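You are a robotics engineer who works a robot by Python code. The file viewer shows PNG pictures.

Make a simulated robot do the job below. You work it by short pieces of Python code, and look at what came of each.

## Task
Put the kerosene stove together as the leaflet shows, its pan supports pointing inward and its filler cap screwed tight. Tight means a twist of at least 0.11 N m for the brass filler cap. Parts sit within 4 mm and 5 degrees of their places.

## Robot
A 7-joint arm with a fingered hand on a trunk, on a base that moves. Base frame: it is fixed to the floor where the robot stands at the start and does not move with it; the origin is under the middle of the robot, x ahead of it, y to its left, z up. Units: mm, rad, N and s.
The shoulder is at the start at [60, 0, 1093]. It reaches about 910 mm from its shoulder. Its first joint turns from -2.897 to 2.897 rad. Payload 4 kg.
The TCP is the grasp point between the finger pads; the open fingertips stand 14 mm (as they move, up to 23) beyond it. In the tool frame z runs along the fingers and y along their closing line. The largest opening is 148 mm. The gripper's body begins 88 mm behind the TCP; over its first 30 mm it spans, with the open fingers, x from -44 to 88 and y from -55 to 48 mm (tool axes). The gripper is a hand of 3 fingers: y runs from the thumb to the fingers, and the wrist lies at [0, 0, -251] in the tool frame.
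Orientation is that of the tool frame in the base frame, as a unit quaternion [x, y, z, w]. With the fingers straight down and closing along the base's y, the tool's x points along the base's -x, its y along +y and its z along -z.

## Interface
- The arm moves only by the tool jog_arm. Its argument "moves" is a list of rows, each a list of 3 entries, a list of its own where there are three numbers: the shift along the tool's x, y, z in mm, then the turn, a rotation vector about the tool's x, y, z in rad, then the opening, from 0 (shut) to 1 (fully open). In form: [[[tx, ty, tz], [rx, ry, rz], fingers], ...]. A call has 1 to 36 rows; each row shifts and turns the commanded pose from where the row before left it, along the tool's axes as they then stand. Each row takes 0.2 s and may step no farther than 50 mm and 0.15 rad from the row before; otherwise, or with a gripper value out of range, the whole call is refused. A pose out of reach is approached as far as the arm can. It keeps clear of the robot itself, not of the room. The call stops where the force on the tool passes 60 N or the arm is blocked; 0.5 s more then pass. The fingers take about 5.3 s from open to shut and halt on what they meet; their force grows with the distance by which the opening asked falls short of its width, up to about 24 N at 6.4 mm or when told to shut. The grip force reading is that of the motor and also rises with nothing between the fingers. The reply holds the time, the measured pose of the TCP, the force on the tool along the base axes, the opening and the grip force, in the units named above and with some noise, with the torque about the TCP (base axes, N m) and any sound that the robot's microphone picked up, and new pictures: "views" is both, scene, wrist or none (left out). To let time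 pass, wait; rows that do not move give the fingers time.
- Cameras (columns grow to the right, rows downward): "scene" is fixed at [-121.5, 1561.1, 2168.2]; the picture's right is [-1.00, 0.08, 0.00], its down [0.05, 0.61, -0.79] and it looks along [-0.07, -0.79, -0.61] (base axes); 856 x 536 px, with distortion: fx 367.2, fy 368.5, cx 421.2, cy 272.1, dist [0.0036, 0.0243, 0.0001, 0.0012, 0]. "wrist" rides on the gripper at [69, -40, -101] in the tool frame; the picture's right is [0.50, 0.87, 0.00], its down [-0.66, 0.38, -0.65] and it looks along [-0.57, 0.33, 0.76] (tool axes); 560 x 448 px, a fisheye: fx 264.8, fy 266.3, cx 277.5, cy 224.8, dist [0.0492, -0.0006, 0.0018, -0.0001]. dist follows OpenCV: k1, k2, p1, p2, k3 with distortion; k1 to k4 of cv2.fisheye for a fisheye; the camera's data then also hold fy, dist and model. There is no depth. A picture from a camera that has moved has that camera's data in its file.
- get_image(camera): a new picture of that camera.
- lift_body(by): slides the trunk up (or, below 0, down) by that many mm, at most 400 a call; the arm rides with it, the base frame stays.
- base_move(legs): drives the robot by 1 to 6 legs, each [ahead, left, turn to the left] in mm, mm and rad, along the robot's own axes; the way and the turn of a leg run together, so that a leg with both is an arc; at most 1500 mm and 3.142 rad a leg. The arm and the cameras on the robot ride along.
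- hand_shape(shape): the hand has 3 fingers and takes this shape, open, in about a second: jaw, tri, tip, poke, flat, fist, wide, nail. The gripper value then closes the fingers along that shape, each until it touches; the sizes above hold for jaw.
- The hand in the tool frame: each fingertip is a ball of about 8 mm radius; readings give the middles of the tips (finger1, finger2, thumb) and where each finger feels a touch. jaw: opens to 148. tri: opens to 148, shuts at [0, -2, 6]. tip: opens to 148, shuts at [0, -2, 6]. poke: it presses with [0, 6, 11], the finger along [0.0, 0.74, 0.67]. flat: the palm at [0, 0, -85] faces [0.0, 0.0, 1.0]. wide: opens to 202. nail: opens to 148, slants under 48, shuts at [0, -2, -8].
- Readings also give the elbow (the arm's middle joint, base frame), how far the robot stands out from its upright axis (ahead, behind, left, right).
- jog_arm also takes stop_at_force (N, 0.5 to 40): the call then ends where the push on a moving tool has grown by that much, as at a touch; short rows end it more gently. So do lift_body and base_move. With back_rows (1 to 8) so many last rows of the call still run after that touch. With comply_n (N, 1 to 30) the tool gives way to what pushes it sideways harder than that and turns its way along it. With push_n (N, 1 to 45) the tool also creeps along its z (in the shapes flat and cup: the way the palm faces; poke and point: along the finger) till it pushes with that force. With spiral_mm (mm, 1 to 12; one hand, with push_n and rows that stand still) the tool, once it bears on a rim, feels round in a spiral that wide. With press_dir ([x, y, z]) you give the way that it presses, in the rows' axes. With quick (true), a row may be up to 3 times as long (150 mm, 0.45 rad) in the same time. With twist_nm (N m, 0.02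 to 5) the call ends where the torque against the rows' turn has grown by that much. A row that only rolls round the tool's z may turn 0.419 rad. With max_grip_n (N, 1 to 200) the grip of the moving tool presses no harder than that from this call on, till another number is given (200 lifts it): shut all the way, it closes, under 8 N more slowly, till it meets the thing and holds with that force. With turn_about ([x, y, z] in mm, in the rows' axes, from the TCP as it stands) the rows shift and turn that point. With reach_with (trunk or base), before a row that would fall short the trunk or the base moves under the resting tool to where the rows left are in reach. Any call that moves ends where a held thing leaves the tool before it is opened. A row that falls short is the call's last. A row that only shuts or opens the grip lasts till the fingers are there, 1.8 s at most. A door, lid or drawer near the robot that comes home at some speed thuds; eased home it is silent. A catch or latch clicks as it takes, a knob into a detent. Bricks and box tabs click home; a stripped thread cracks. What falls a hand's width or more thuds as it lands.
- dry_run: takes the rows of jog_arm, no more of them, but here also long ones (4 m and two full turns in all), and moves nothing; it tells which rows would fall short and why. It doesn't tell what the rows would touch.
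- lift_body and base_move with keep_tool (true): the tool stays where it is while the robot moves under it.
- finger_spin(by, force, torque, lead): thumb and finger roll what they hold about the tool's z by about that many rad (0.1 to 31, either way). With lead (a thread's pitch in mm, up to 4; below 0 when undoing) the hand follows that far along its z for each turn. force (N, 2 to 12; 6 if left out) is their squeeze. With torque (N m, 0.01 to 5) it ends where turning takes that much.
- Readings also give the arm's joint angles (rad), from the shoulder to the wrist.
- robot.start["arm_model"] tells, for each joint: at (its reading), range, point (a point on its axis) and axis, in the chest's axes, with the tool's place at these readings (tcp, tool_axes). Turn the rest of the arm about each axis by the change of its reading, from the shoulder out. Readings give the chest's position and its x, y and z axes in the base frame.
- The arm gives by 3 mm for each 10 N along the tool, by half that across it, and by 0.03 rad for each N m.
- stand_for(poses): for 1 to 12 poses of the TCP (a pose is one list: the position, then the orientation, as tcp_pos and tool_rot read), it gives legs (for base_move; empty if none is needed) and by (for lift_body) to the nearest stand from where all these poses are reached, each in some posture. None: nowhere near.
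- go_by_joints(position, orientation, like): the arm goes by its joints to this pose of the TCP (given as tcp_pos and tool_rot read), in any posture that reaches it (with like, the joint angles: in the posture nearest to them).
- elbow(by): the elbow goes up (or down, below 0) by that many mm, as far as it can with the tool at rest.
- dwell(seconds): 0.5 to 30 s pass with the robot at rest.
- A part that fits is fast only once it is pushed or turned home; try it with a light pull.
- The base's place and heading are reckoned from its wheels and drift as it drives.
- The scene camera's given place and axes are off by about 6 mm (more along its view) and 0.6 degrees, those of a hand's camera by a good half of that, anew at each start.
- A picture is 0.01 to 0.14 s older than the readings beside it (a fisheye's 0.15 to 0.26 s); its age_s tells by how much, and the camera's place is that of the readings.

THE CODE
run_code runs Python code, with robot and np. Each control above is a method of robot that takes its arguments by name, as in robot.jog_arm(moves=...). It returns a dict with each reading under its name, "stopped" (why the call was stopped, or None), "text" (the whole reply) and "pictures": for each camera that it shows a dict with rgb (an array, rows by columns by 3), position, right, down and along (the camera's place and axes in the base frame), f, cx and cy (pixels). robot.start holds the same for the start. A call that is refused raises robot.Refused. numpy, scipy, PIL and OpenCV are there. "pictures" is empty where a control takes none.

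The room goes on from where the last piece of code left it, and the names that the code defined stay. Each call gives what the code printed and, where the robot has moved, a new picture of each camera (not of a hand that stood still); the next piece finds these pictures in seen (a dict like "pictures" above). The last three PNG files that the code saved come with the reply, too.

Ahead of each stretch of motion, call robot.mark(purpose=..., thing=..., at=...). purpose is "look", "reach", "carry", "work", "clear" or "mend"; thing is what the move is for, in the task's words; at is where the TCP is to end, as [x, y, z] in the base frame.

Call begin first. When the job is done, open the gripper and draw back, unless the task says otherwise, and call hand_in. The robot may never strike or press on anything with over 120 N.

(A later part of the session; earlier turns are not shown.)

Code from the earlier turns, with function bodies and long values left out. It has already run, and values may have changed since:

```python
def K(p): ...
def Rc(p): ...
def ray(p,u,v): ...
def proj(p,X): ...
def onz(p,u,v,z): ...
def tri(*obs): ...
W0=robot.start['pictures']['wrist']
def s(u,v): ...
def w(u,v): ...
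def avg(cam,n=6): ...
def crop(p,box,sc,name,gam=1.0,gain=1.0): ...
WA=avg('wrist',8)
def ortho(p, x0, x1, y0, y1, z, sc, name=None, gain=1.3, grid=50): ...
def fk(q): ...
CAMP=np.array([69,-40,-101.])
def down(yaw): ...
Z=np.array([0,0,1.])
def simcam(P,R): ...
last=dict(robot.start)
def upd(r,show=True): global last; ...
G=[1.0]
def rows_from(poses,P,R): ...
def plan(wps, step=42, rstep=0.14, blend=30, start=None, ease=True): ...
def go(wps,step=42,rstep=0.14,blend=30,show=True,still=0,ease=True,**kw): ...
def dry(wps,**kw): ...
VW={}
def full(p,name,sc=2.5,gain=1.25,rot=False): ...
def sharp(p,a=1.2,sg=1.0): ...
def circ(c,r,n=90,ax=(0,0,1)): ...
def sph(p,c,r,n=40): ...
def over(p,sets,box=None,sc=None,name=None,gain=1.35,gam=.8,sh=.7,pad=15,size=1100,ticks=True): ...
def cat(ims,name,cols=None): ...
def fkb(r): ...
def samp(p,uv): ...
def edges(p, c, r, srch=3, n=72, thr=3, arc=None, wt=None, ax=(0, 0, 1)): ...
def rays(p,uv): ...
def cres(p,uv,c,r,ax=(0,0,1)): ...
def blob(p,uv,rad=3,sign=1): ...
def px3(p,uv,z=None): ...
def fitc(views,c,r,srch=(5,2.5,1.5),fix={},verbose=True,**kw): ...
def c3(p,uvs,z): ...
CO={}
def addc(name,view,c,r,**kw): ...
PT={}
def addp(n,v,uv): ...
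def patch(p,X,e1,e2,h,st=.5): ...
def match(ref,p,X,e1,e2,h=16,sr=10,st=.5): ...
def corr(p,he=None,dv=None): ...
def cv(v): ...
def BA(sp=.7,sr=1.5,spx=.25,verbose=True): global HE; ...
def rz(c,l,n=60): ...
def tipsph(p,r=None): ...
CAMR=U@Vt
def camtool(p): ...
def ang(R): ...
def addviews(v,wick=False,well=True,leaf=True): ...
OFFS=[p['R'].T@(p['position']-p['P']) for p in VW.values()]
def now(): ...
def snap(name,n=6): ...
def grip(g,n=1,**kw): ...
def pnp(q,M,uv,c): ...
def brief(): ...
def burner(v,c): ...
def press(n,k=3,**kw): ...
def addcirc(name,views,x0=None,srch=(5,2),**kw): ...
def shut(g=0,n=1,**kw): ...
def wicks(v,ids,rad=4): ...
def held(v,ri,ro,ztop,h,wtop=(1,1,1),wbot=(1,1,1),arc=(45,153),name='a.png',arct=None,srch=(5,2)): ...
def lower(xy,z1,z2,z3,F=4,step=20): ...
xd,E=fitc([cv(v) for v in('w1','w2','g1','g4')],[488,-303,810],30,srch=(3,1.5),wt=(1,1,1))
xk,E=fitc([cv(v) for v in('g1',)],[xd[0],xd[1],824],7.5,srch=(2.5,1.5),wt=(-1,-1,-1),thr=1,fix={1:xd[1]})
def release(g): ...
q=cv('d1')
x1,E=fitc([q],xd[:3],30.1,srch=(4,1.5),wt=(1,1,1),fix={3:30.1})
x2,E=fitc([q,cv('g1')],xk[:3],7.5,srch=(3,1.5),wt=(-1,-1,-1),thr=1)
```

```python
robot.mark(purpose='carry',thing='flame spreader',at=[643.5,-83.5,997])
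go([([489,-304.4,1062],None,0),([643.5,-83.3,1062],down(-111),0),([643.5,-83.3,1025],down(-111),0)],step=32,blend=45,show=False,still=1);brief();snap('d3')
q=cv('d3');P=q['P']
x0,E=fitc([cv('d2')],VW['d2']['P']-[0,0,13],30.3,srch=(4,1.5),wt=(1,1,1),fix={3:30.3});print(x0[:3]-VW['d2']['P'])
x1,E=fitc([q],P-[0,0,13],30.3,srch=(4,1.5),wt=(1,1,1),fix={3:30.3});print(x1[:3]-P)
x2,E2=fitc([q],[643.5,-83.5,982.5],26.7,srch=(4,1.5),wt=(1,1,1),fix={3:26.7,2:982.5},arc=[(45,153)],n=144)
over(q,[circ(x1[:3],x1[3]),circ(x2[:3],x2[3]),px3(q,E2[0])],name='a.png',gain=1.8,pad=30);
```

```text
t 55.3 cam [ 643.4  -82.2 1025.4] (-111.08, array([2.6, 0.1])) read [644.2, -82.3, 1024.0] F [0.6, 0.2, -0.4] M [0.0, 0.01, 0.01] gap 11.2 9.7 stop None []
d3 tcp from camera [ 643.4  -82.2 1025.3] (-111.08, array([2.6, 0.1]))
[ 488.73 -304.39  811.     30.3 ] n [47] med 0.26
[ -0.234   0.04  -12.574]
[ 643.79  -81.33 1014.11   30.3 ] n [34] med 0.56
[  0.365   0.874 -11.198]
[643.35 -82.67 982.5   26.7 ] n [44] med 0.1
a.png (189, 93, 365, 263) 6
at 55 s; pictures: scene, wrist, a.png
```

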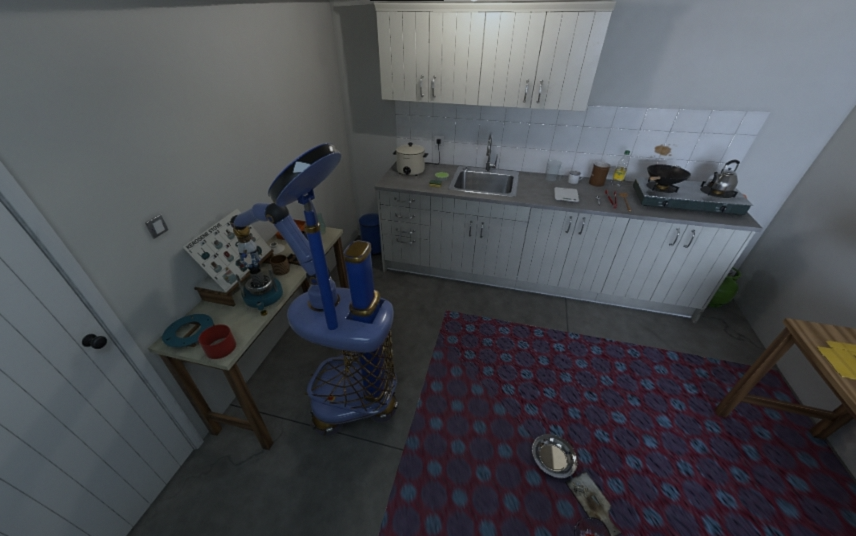

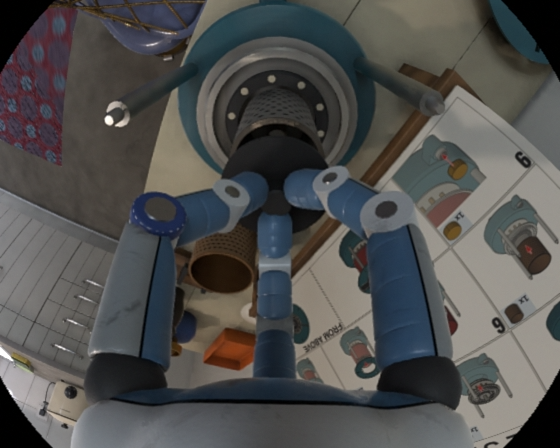

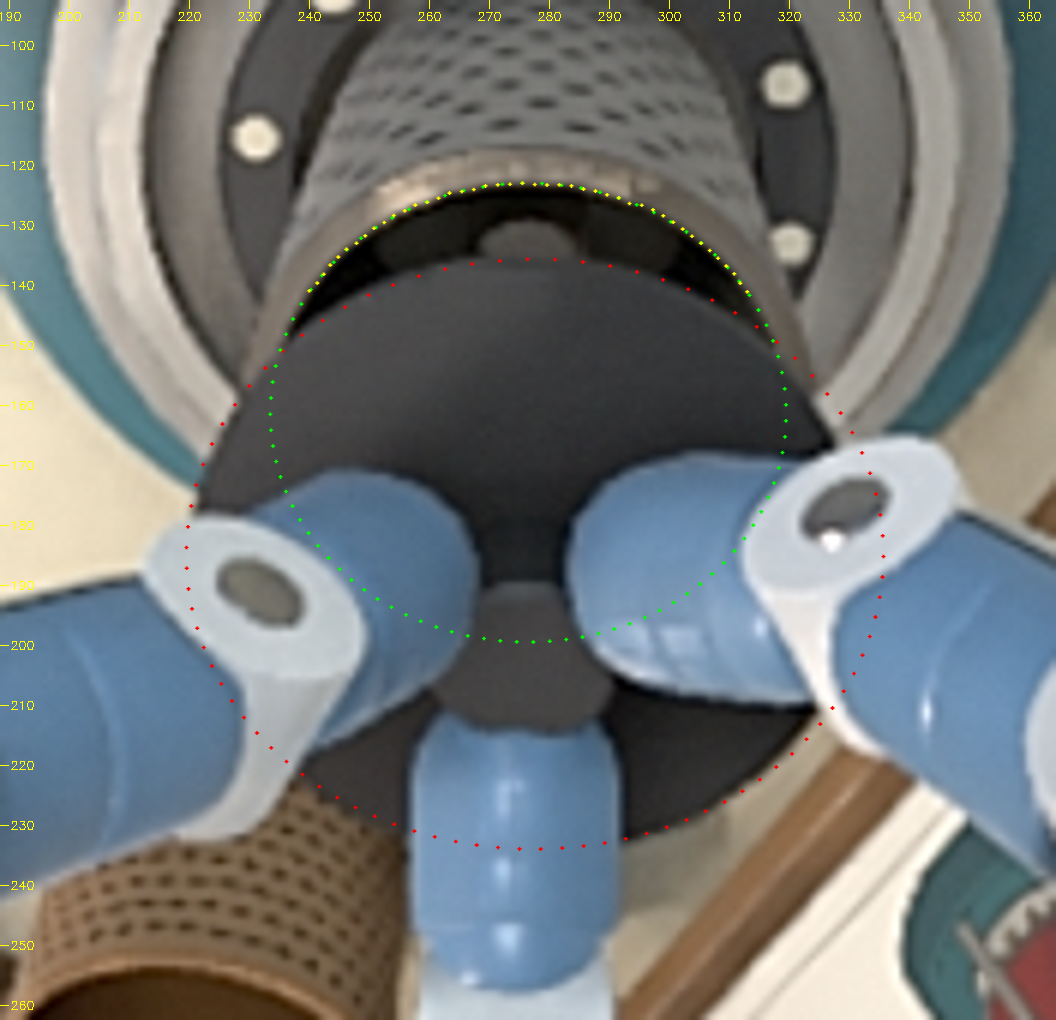

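```python
go([([643.4,-82.5,1012],None,0),([643.4,-82.5,988],None,0)],step=4,blend=0,ease=False,show=False,stop_at_force=3);brief();snap('d4')
q=cv('d4');P=q['P']
x1,E=fitc([q],P-[0,0,12.6],30.3,srch=(3,1.5),wt=(1,1,1),fix={3:30.3,2:P[2]-12.6});print(x1[:3]-P)
over(q,[circ(x1[:3],x1[3]),circ(x2[:3],29.7)],name='a.png',gain=1.8,pad=30);
```

```text
t 57.8 cam [643.2 -83.7 998.3] (-111.11, array([1.2, 0.8])) read [643.8, -81.9, 996.9] F [-0.3, 0.1, 0.3] M [0.03, -0.04, 0.0] gap 12.0 10.2 stop stopped in row 10: the force on the tool changed by as much as was asked; the commanded pose now lies on the row's line, as far along as the tool got []
d4 tcp from camera [643.2 -83.6 998.2] (-111.11, array([1.2, 0.8]))
[643.02 -83.62 985.65  30.3 ] n [49] med 0.45
[ -0.17    0.019 -12.6  ]
a.png (189, 102, 363, 263) 6
at 58 s; pictures: scene, wrist, a.png
```

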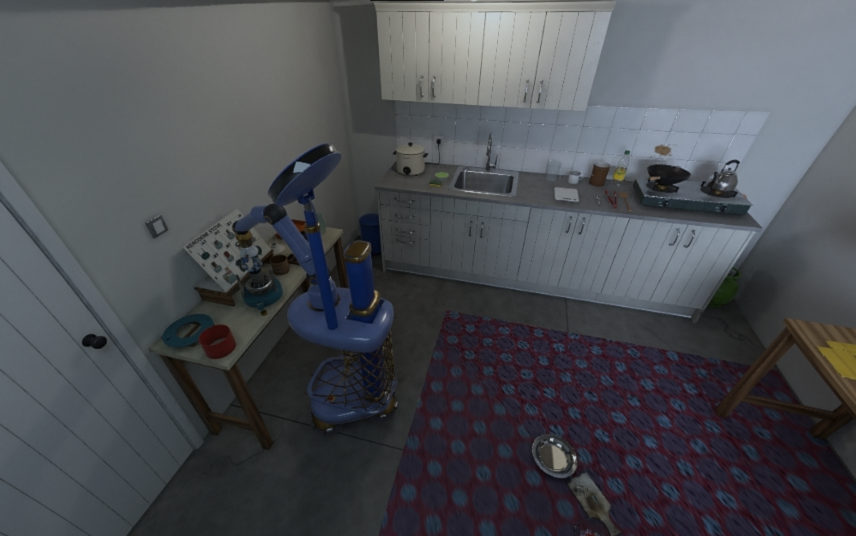

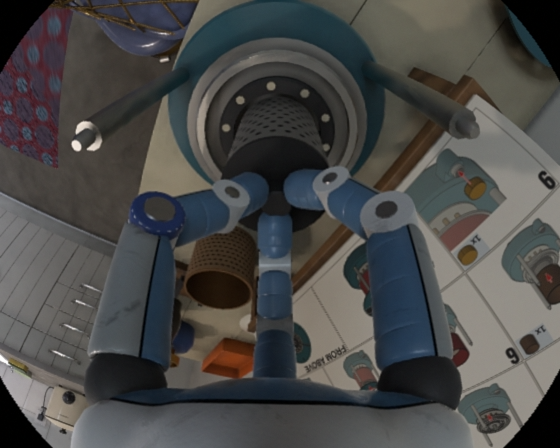

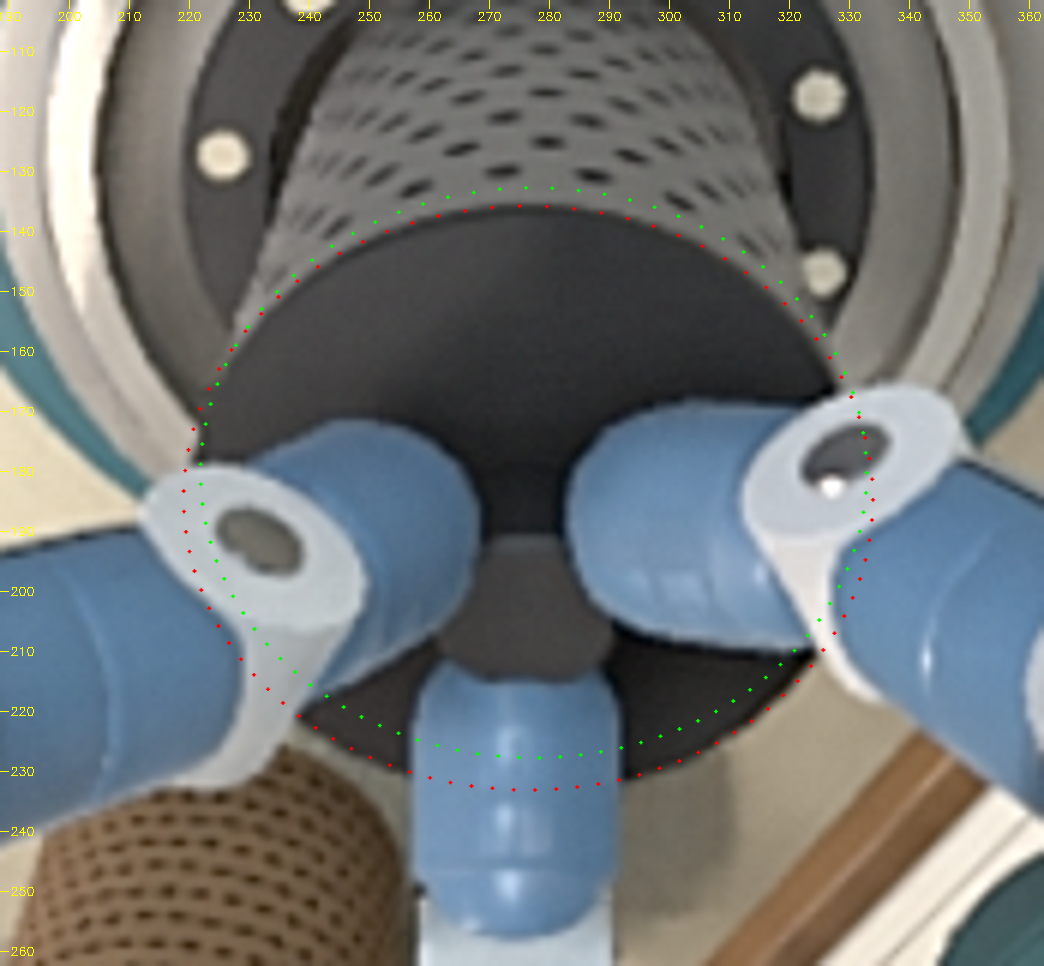

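```python
robot.mark(purpose='clear',thing='flame spreader',at=[643,-84,1050])
release(.2)
robot.mark(purpose='reach',thing='outer sleeve',at=[596.4,-320.3,878])
go([([643.2,-83.6,1055],None,.33),([596.2,-320.2,1055],None,.62),([596.2,-320.2,915],down(-111),.82)],step=26,blend=40,show=False,still=1);brief();snap('o1')
q=cv('o1');x,E=fitc([q],CO['brown']['x'][:3],45.6,srch=(4,2),fix={3:45.6},wt=(1,1,1))
```

```text
t 59.2 cam [643.  -83.7 998.2] (-111.11, array([0.6, 0.4])) read [643.7, -81.9, 996.8] F [0.3, -0.1, 0.95] M [-0.04, 0.01, 0.0] gap 33.0 10.3 stop None []
t 63.6 cam [ 598.1 -320.3  914.4] (-111.07, array([-1.5, -4.5])) read [596.9, -321.2, 913.9] F [0.0, 0.4, -0.4] M [0.03, -0.02, 0.01] gap 120.6 0.1 stop None []
o1 tcp from camera [ 598.  -320.4  914.4] (-111.07, array([-1.5, -4.5]))
[ 596.3  -319.49  891.52   45.6 ] n [72] med 0.13
at 64 s; pictures: scene, wrist
```

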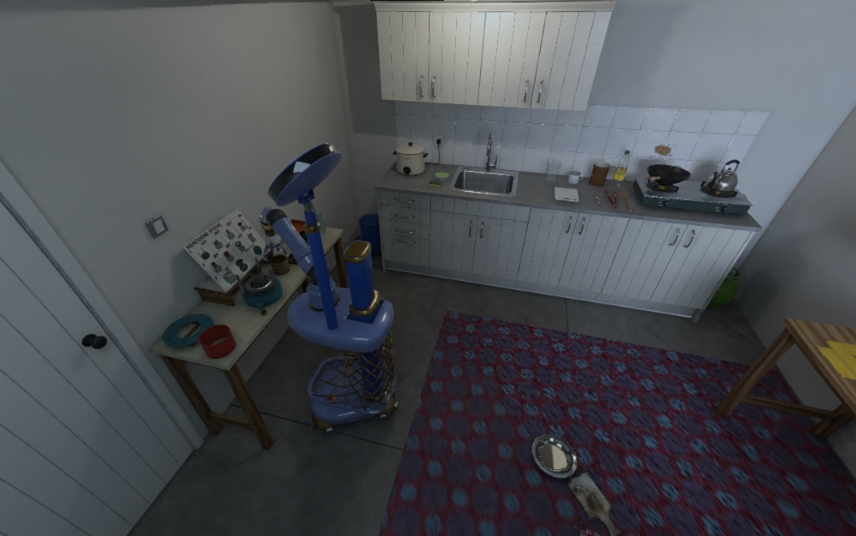

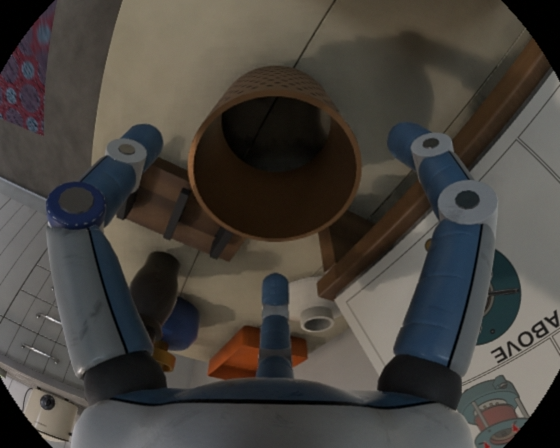

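```python
go([([596.4,-320,878],down(-111),.74)],step=12,show=False)
shut(0,1,max_grip_n=14);snap('o2')
def ntouch(): return len([t for t in (last.get('touch') or []) if t is not None])
if last['finger_gap']>85 and ntouch()==3:
    robot.mark(purpose='carry',thing='outer sleeve',at=[643,-83,978])
    go([([596.4,-320,1118],None,0),([643.2,-82.7,1118],down(-88),0),([643.2,-82.7,1092],down(-86),0)],step=32,blend=35,still=1,show=False);brief();snap('o3')
    held('o2',45.6,48.5,13,90,arc=(55,143));held('o3',45.6,48.5,13,90,arc=(80,168),wtop=(1,0,-.5),wbot=(-1,0,1));
```

```text
t 66.4 cam [ 593.9 -320.3  877.9] (-111.02, array([-1.8, -3. ])) read [595.0, -319.9, 877.5] F [-0.01, 0.01, -0.06] M [0.01, 0.06, 0.01] gap 91.3 14.5 stop None []
[[46.0, 26.3, 5.5], [-45.2, 25.7, 6.5], [0.8, -55.9, 5.7]] [[41.9, 23.1, 6.5], [-41.2, 23.0, 6.2], [0.8, -49.4, 6.5]]
o2 tcp from camera [ 594.  -320.3  877.9] (-111.02, array([-1.8, -3. ]))
t 70.4 cam [ 644.8  -82.9 1091.6] (-85.73, array([1.4, 1.1])) read [643.8, -83.1, 1093.2] F [-0.3, -0.4, -0.3] M [0.0, 0.01, 0.02] gap 91.2 14.2 stop None []
o3 tcp from camera [ 644.7  -82.9 1091.7] (-85.73, array([1.4, 1.1]))
[ 591.88 -320.57  890.99   45.6 ] n [72] med 0.12
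[ 591.64 -320.48  800.99   48.5 ] n [36] med 0.18
top rel [-2.116 -0.252 13.129] bottom rel [ -2.36   -0.154 -76.871]
a.png (141, 43, 402, 313) 3
[ 643.08  -83.75 1104.65   45.6 ] n [71] med 0.2
[ 642.97  -83.13 1014.65   48.5 ] n [36] med 0.17
top rel [-1.665 -0.87  12.937] bottom rel [ -1.775  -0.253 -77.063]
a.png (142, 43, 403, 313) 3
at 70 s; pictures: scene, wrist, a.png
```

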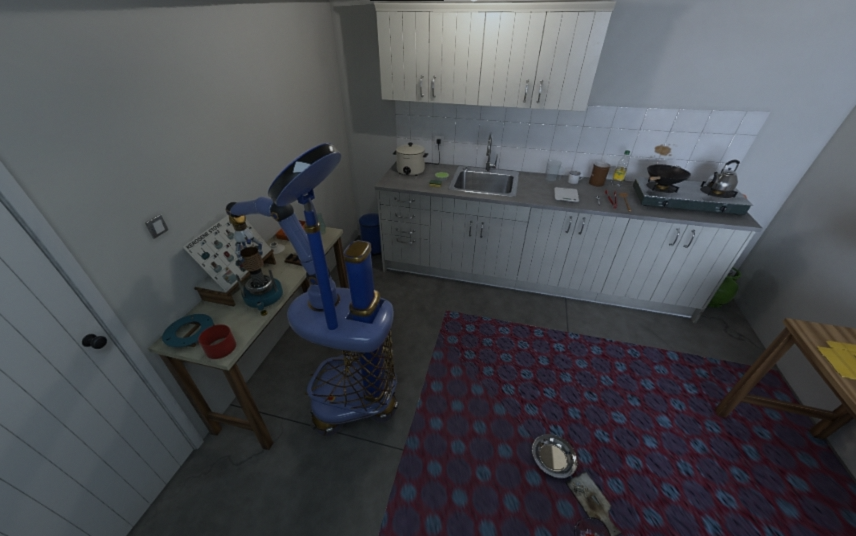

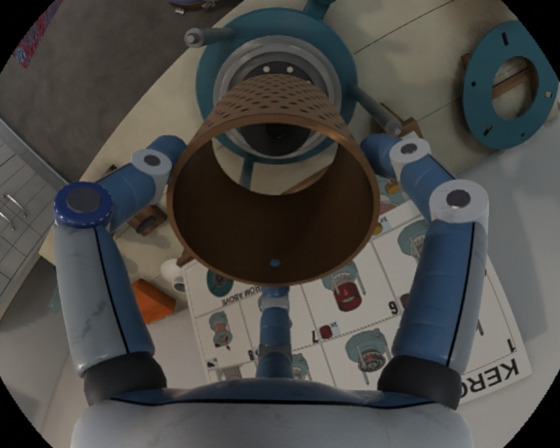

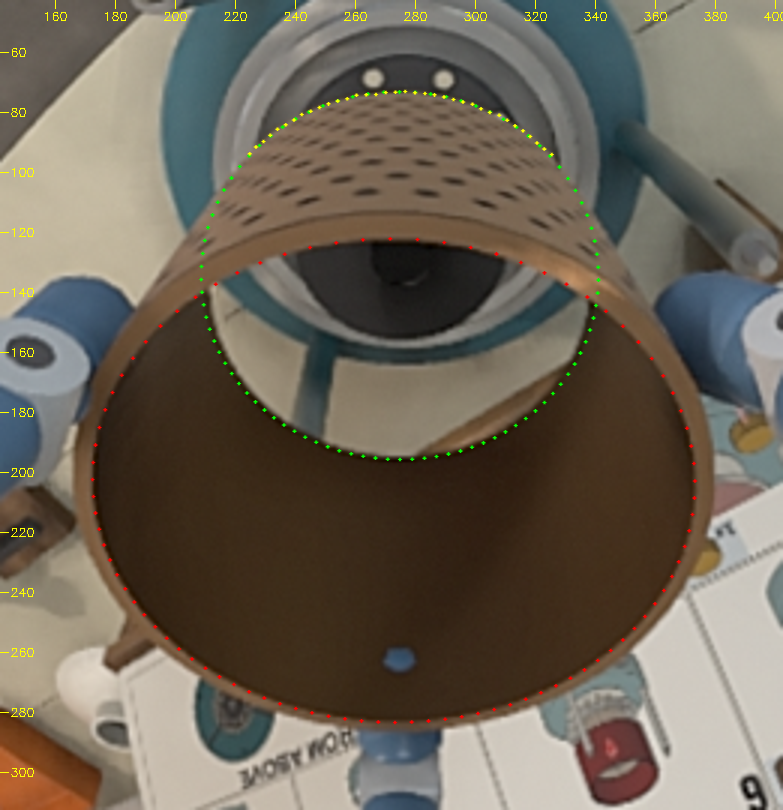

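```python
wicks('o3',[3,4],4)
lower((644.9,-82.4),998,992,962);snap('o4');held('o4',45.6,48.5,13,90,arc=(80,168),wtop=(1,0,-.5),wbot=(-1,0,1));
```

```text
burner [644.554 -82.314 910.078 -25.242] 0.1099568820744139
t 72.2 cam [643.7 -82.2 997.6] (-85.74, array([0.7, 2.6])) read [643.8, -82.3, 998.5] F [0.2, -0.3, -0.9] M [-0.02, -0.03, 0.04] gap 91.2 14.3 stop None []
t 74.2 cam [644.7 -81.9 978.3] (-85.7, array([ 1.9, -1. ])) read [645.2, -82.3, 976.5] F [-0.3, 0.7, 0.6] M [-0.02, -0.02, 0.01] gap 90.9 13.2 stop stopped in row 8: the force on the tool changed by as much as was asked; the commanded pose now lies on the row's line, as far along as the tool got []
o4 tcp from camera [644.8 -81.9 978.2] (-85.7, array([ 1.9, -1. ]))
[643.09 -82.72 991.47  45.6 ] n [72] med 0.09
[643.01 -82.64 901.47  48.5 ] n [36] med 0.23
top rel [-1.676 -0.837 13.277] bottom rel [ -1.753  -0.762 -76.723]
a.png (142, 43, 403, 313) 3
at 74 s; pictures: scene, wrist, a.png
```

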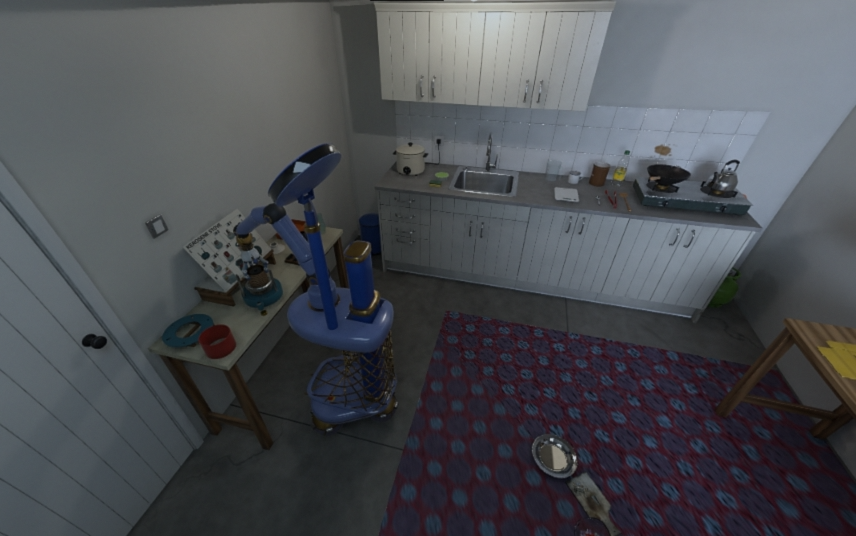

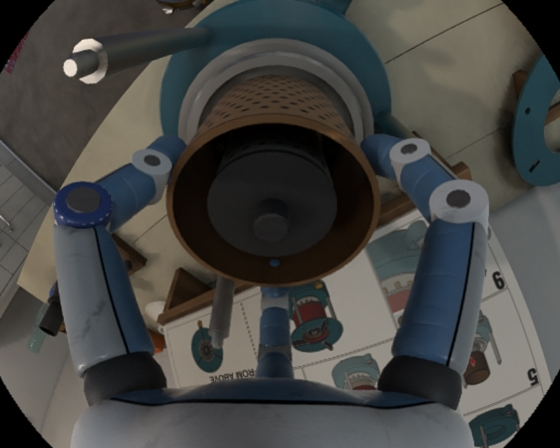

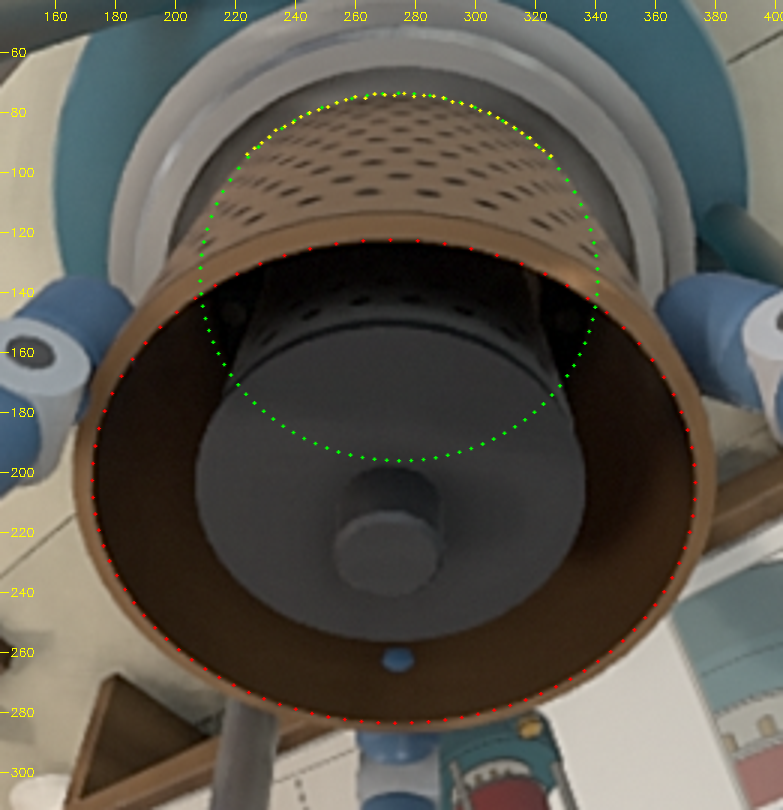

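```python
c,r=c3(cv('w5'),[(349,3),(400,58),(460,74),(525,42)],888);print(c,r)
xr,E=fitc([cv('w5'),cv('b1'),cv('w4')],c,r+1,srch=(4,2,1.5),wt=(-1,.5,.5),arc=[(260,340)],n=144)
xR,E2=fitc([cv(v) for v in('w1','w3','w4','w5','o3','b2')],[930,176,832],112,srch=(6,3,1.5),wt=(1,0,-.3))
xI,E2=fitc([cv(v) for v in('w3','w4','w5','o3')],xR[:3],54,srch=(4,1.5),wt=(-1,0,1))
S_=rz(xr,[(xr[3],xr[2]),(xr[3],801)])+rz(xR,[(xR[3],xR[2]),(xI[3],xI[2])])
cat([over(q,S_,size=700,pad=5) for q in(cv('w5'),cv('w4'),corr(WA),cv('w1'))],'a.png',2)
```

```text
[753.074 288.067 888.   ] 66.98117052743389
[750.53 289.17 893.74  68.56] n [31, 0, 33] med 0.1
[938.76 176.8  827.84 113.73] n [68, 50, 57, 31, 44, 18] med 0.38
[938.35 177.45 827.68  54.97] n [71, 58, 71, 72] med 0.36
at 74 s; pictures: a.png
```

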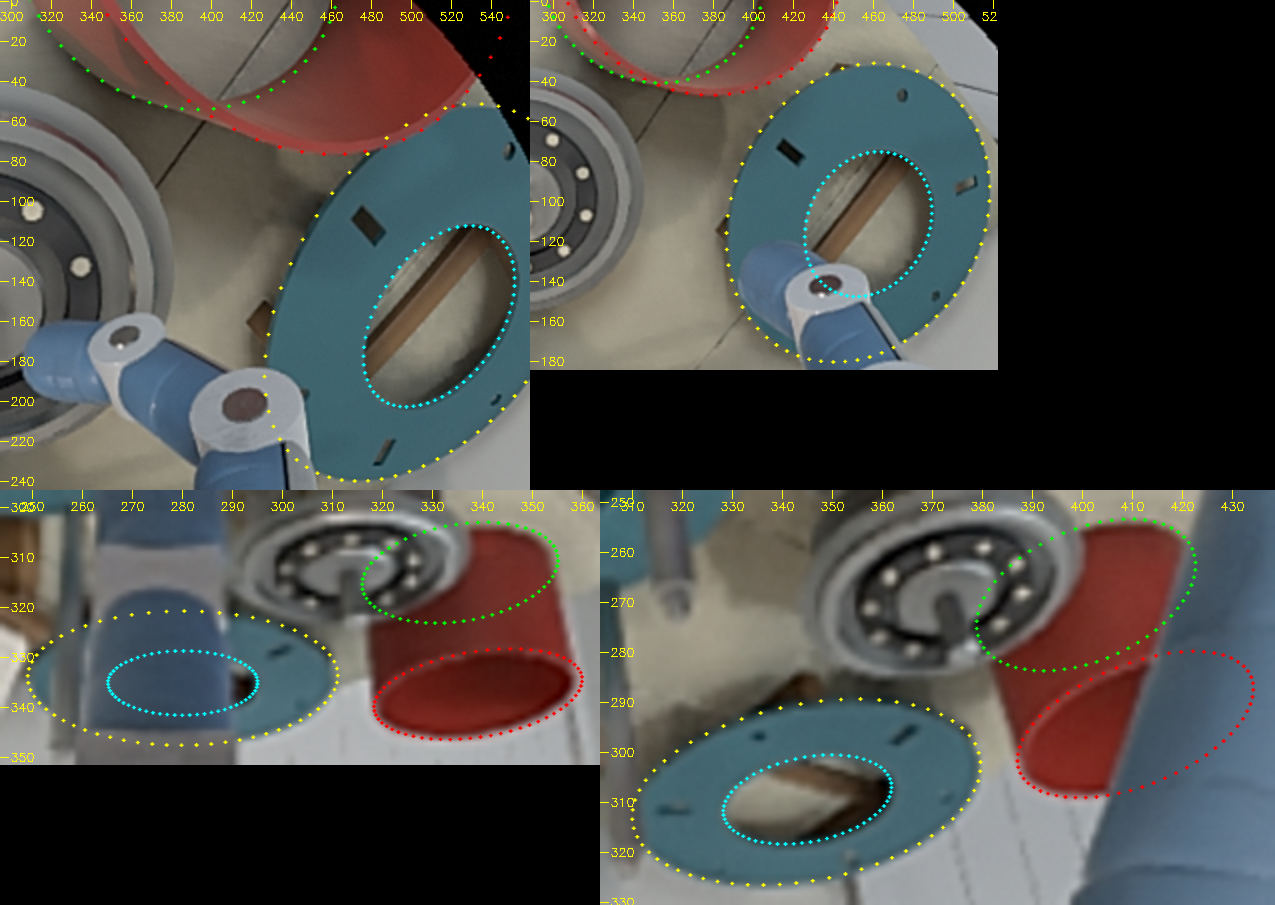

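```python
TC=dict(W0);TC['position']=np.mean(OFFS,0);TC['right'],TC['down'],TC['along']=CAMR;TC=corr(TC);print(TC['position'])
def fj(az,uv,off):
    e=np.array([np.cos(np.radians(az)),np.sin(np.radians(az)),0]);n=np.cross(Z,e);n*=np.sign(n@CAMP);o,d=ray(TC,*uv);X=o+d*(off-o@n)/(d@n);return round(X@e),round(X[2])
for g,a,b,c,d in[(148,(443,139),(461,199),(105,140),(89,199)),(126,(437,142),(471,200),(119,146),(76,200)),(91,(409,149),(458,198),(152,160),(84,201)),(54,(373,160),(431,201),(188,174),(111,201)),(11,(329,180),(385,210),(232,191),(158,208))]:
    print(g,fj(30,a,10),fj(30,b,11),fj(270,c,10),fj(270,d,11))
robot.mark(purpose='clear',thing='outer sleeve',at=[644,-82,1055])
release(.74)
robot.mark(purpose='reach',thing='red wind shield',at=[751,288,888])
go([([644.7,-82,1060],None,.8),([751,288,1045],down(-86),1),([751,288,930],down(-86),1)],step=36,blend=45,show=False,still=1);brief();snap('r1')
q=cv('r1');xr1,E=fitc([q],xr[:3],xr[3],srch=(6,3,1.5),wt=(-1,.5,.5),arc=[(200,50)],n=144,fix={2:xr[2]})
over(q,[circ(xr1[:3],xr1[3])],name='a.png');
```

```text
[  66.914  -37.949 -103.857]
148 (76, -21) (65, -52) (77, -23) (65, -53)
126 (73, -21) (67, -54) (71, -23) (68, -55)
91 (63, -18) (64, -52) (57, -23) (66, -54)
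54 (48, -15) (57, -49) (43, -22) (59, -50)
11 (30, -15) (44, -44) (25, -20) (46, -45)
t 75.6 cam [644.7 -82.  978.2] (-85.71, array([2.3, 0.2])) read [645.2, -82.4, 976.6] F [-0.04, 0.03, 0.15] M [-0.01, -0.01, 0.01] gap 107.5 0.2 stop None []
t 79.8 cam [750.4 286.2 928.3] (-85.74, array([1. , 0.7])) read [750.0, 286.3, 928.5] F [-0.9, -0.2, 0.8] M [0.0, 0.01, 0.04] gap 147.2 0.1 stop None []
r1 tcp from camera [750.4 286.2 928.4] (-85.74, array([1. , 0.7]))
[750.76 288.07 893.74  67.38] n [85] med 0.1
a.png (152, 31, 405, 263) 4
at 80 s; pictures: scene, wrist, a.png
```

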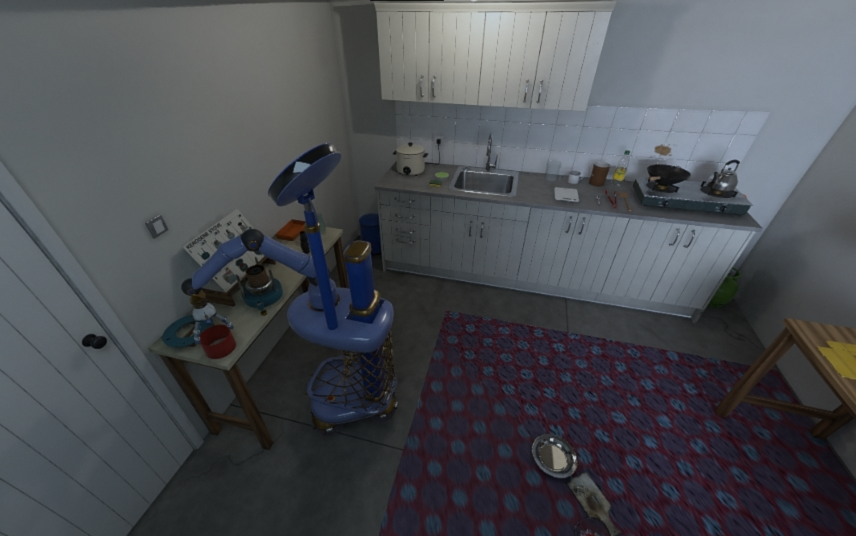

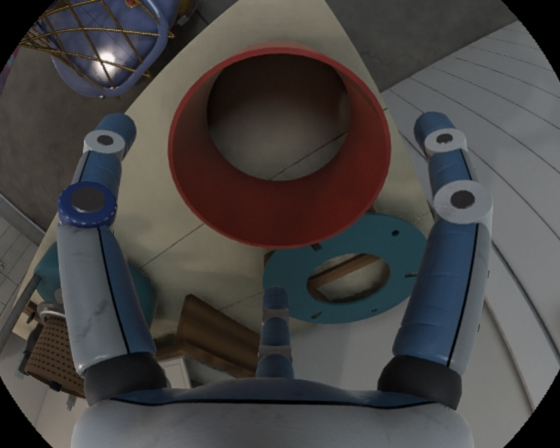

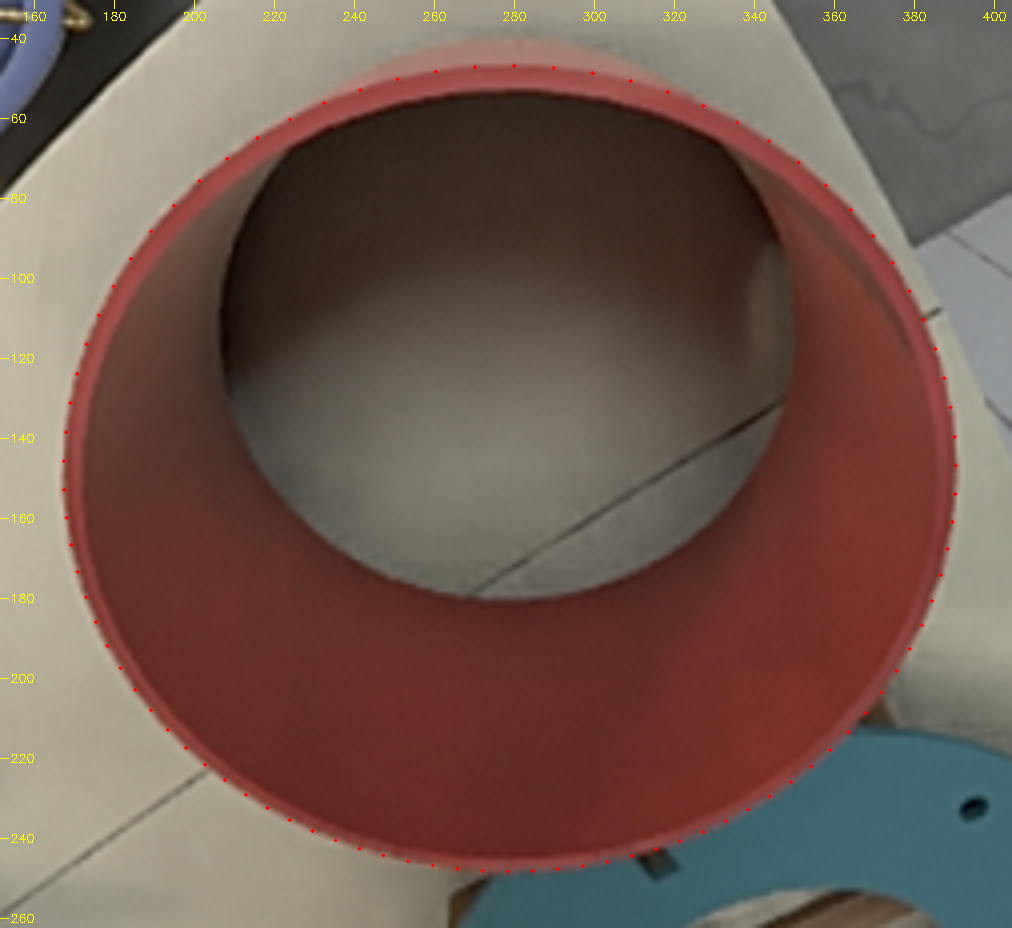

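```python
xi,E=fitc([q],xr1[:3],64.4,srch=(2,1.5),wt=(1,0,0),fix={2:xr[2]})
fitc([q],np.r_[xr1[:2],801],xi[3],srch=(3,1.5),wt=(0,-1,-1),arc=[(220,30)],fix={3:xi[3]})
go([([751.2,288.1,887],down(-86),1)],step=12,show=False);brief()
shut(0,1,max_grip_n=16);snap('r2')
if last['finger_gap']>120 and ntouch()==3:
    robot.mark(purpose='carry',thing='red wind shield',at=[643,-83,987])
    go([([751,288,1128],None,0),([644,-82.5,1128],down(-83),0),([644,-82.5,1106],down(-83),0)],step=32,blend=50,still=1,show=False);brief();snap('r3')
    for v in('r2','r3'): held(v,67.4,xi[3],7,92.5,wtop=(-1,.5,.5),wbot=(.5,-1,-1),arc=(235,15))
```

```text
[750.69 288.16 893.74  64.35] n [71] med 0.1
[750.25 288.3  802.91  64.35] n [33] med 0.1
t 81.4 cam [751.  289.3 888.5] (-86.24, array([1.6, 0.9])) read [749.6, 289.3, 888.9] F [-0.3, 0.3, 0.1] M [0.02, -0.01, 0.0] gap 147.2 0.1 stop None []
t 82.9 cam [751.1 289.2 888.9] (-86.21, array([0.1, 1. ])) read [749.7, 289.1, 889.3] F [0.27, -0.02, 0.17] M [0.0, 0.05, 0.06] gap 130.8 16.1 stop None []
[[62.0, 35.9, 5.5], [-61.5, 35.6, 6.0], [0.5, -73.6, 7.3]] [[57.4, 33.1, 5.8], [-57.8, 33.2, 6.8], [0.4, -67.5, 1.6]]
r2 tcp from camera [751.  289.2 888.9] (-86.21, array([0.1, 1. ]))
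t 87.9 cam [ 643.9  -82.8 1105.2] (-83.19, array([4.3, 1.9])) read [643.2, -82.6, 1105.2] F [-0.1, -0.2, -2.6] M [-0.02, -0.02, 0.01] gap 130.1 15.9 stop None []
r3 tcp from camera [ 643.8  -82.8 1105.2] (-83.19, array([4.3, 1.9]))
[750.48 288.47 894.68  67.4 ] n [66] med 0.11
[750.76 287.57 802.18  64.35] n [57] med 0.12
top rel [-0.533 -0.746  5.775] bottom rel [ -0.26   -1.648 -86.725]
a.png (105, 20, 444, 324) 2
[ 643.5   -83.41 1110.88   67.4 ] n [66] med 0.18
[ 644.78  -84.2  1018.38   64.35] n [54] med 0.24
top rel [-0.328 -0.589  5.721] bottom rel [  0.948  -1.377 -86.779]
a.png (106, 21, 444, 324) 2
at 88 s; pictures: scene, wrist, a.png
```

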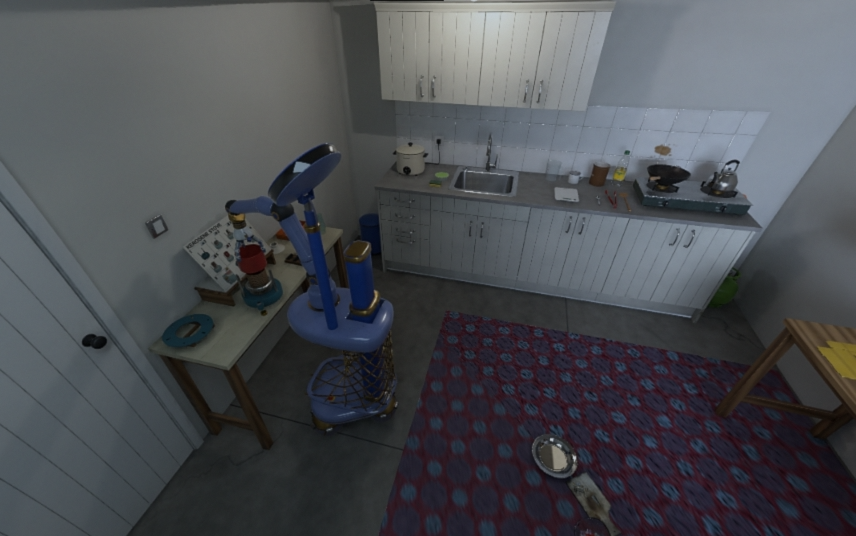

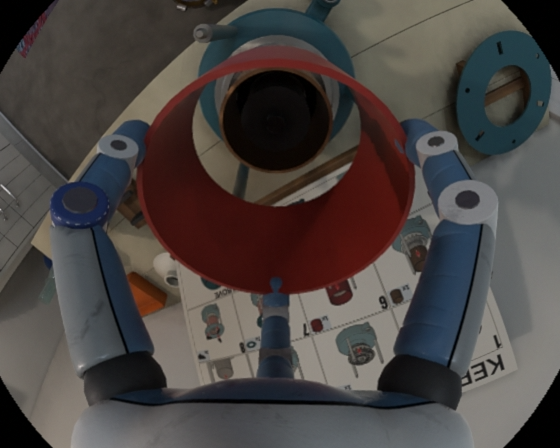

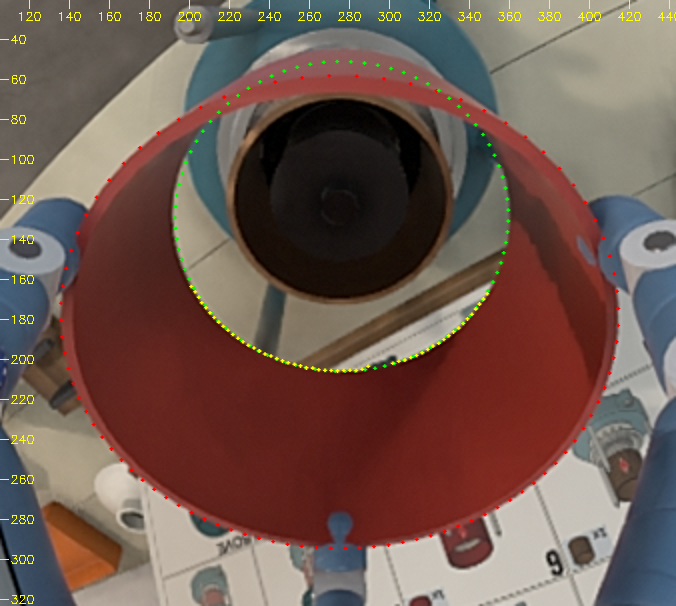

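```python
x,E=fitc([cv('r3')],[643,-82.7,991.3],45.6,srch=(2.5,1.5),wt=(1,0,0),fix={2:991.3})
lower((642.8,-81.9),1007,1001,972,F=5);snap('r4');held('r4',67.4,xi[3],6,91,wtop=(-1,.5,.5),wbot=(.5,-1,-1),arc=(235,15))
x,E=fitc([cv('r4')],[643,-82.7,991.3],45.6,srch=(4,1.5),wt=(1,0,0),fix={3:45.6})
```

```text
[642.72 -82.69 991.3   45.22] n [72] med 0.1
t 89.8 cam [ 643.9  -82.  1005.4] (-83.14, array([3.2, 2.1])) read [642.3, -82.9, 1006.3] F [-0.9, 1.4, -2.1] M [0.0, 0.03, 0.01] gap 130.1 16.7 stop None []
t 91.7 cam [642.2 -80.7 988.6] (-83.25, array([3. , 3.4])) read [642.6, -81.7, 987.2] F [-0.2, 0.4, 0.1] M [-0.01, -0.02, -0.02] gap 130.4 16.1 stop stopped in row 7: the force on the tool changed by as much as was asked; the commanded pose now lies on the row's line, as far along as the tool got []
r4 tcp from camera [642.3 -80.8 988.5] (-83.25, array([3. , 3.4]))
[642.12 -81.47 994.69  67.4 ] n [67] med 0.19
[640.65 -79.64 903.69  64.35] n [7] med 0.15
top rel [-0.133 -0.71   6.148] bottom rel [ -1.598   1.115 -84.852]
a.png (106, 16, 444, 325) 2
[642.66 -82.79 990.41  45.6 ] n [72] med 0.15
at 92 s; pictures: scene, wrist, a.png
```

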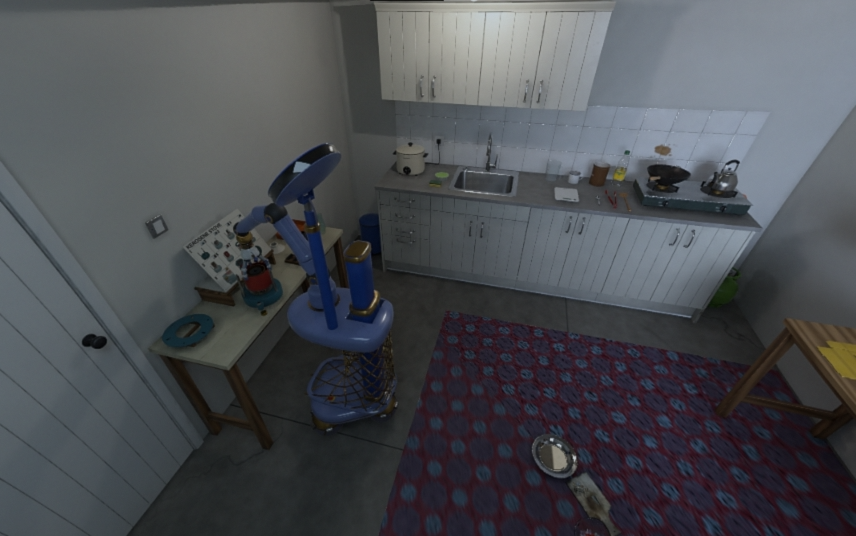

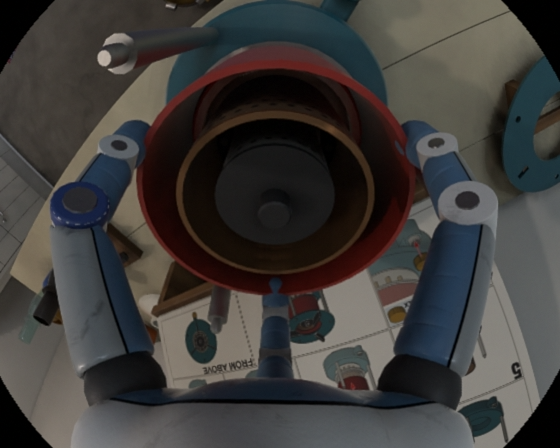

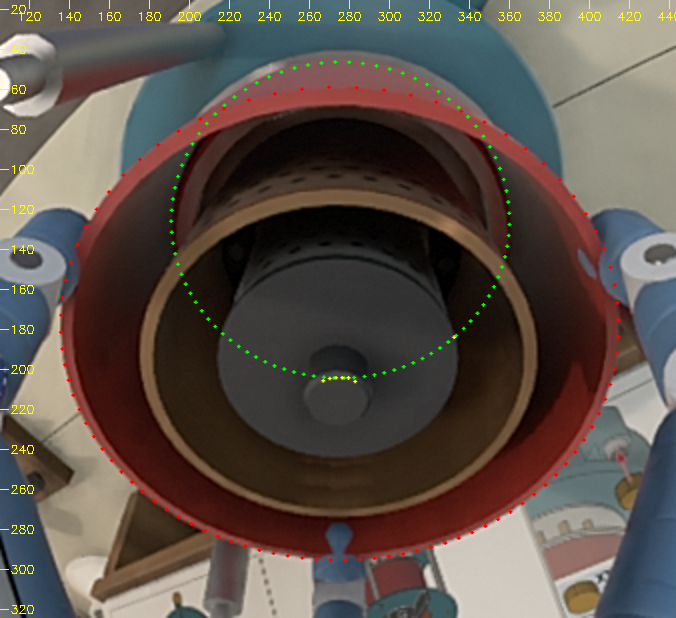

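```python
ims=[ortho(cv(v),800,1080,40,320,828,2.4,None,1.7,50) for v in('w4','r3','r1','r2')]
cat(ims,'a.png',2);print(PT['h1']['x'],PT['s1']['x'])
full(VW['r2'],'b.png',gain=1.6)
```

```text
[866.966 115.339 830.135] [853.802 205.797 830.244]
at 92 s; pictures: a.png, b.png
```

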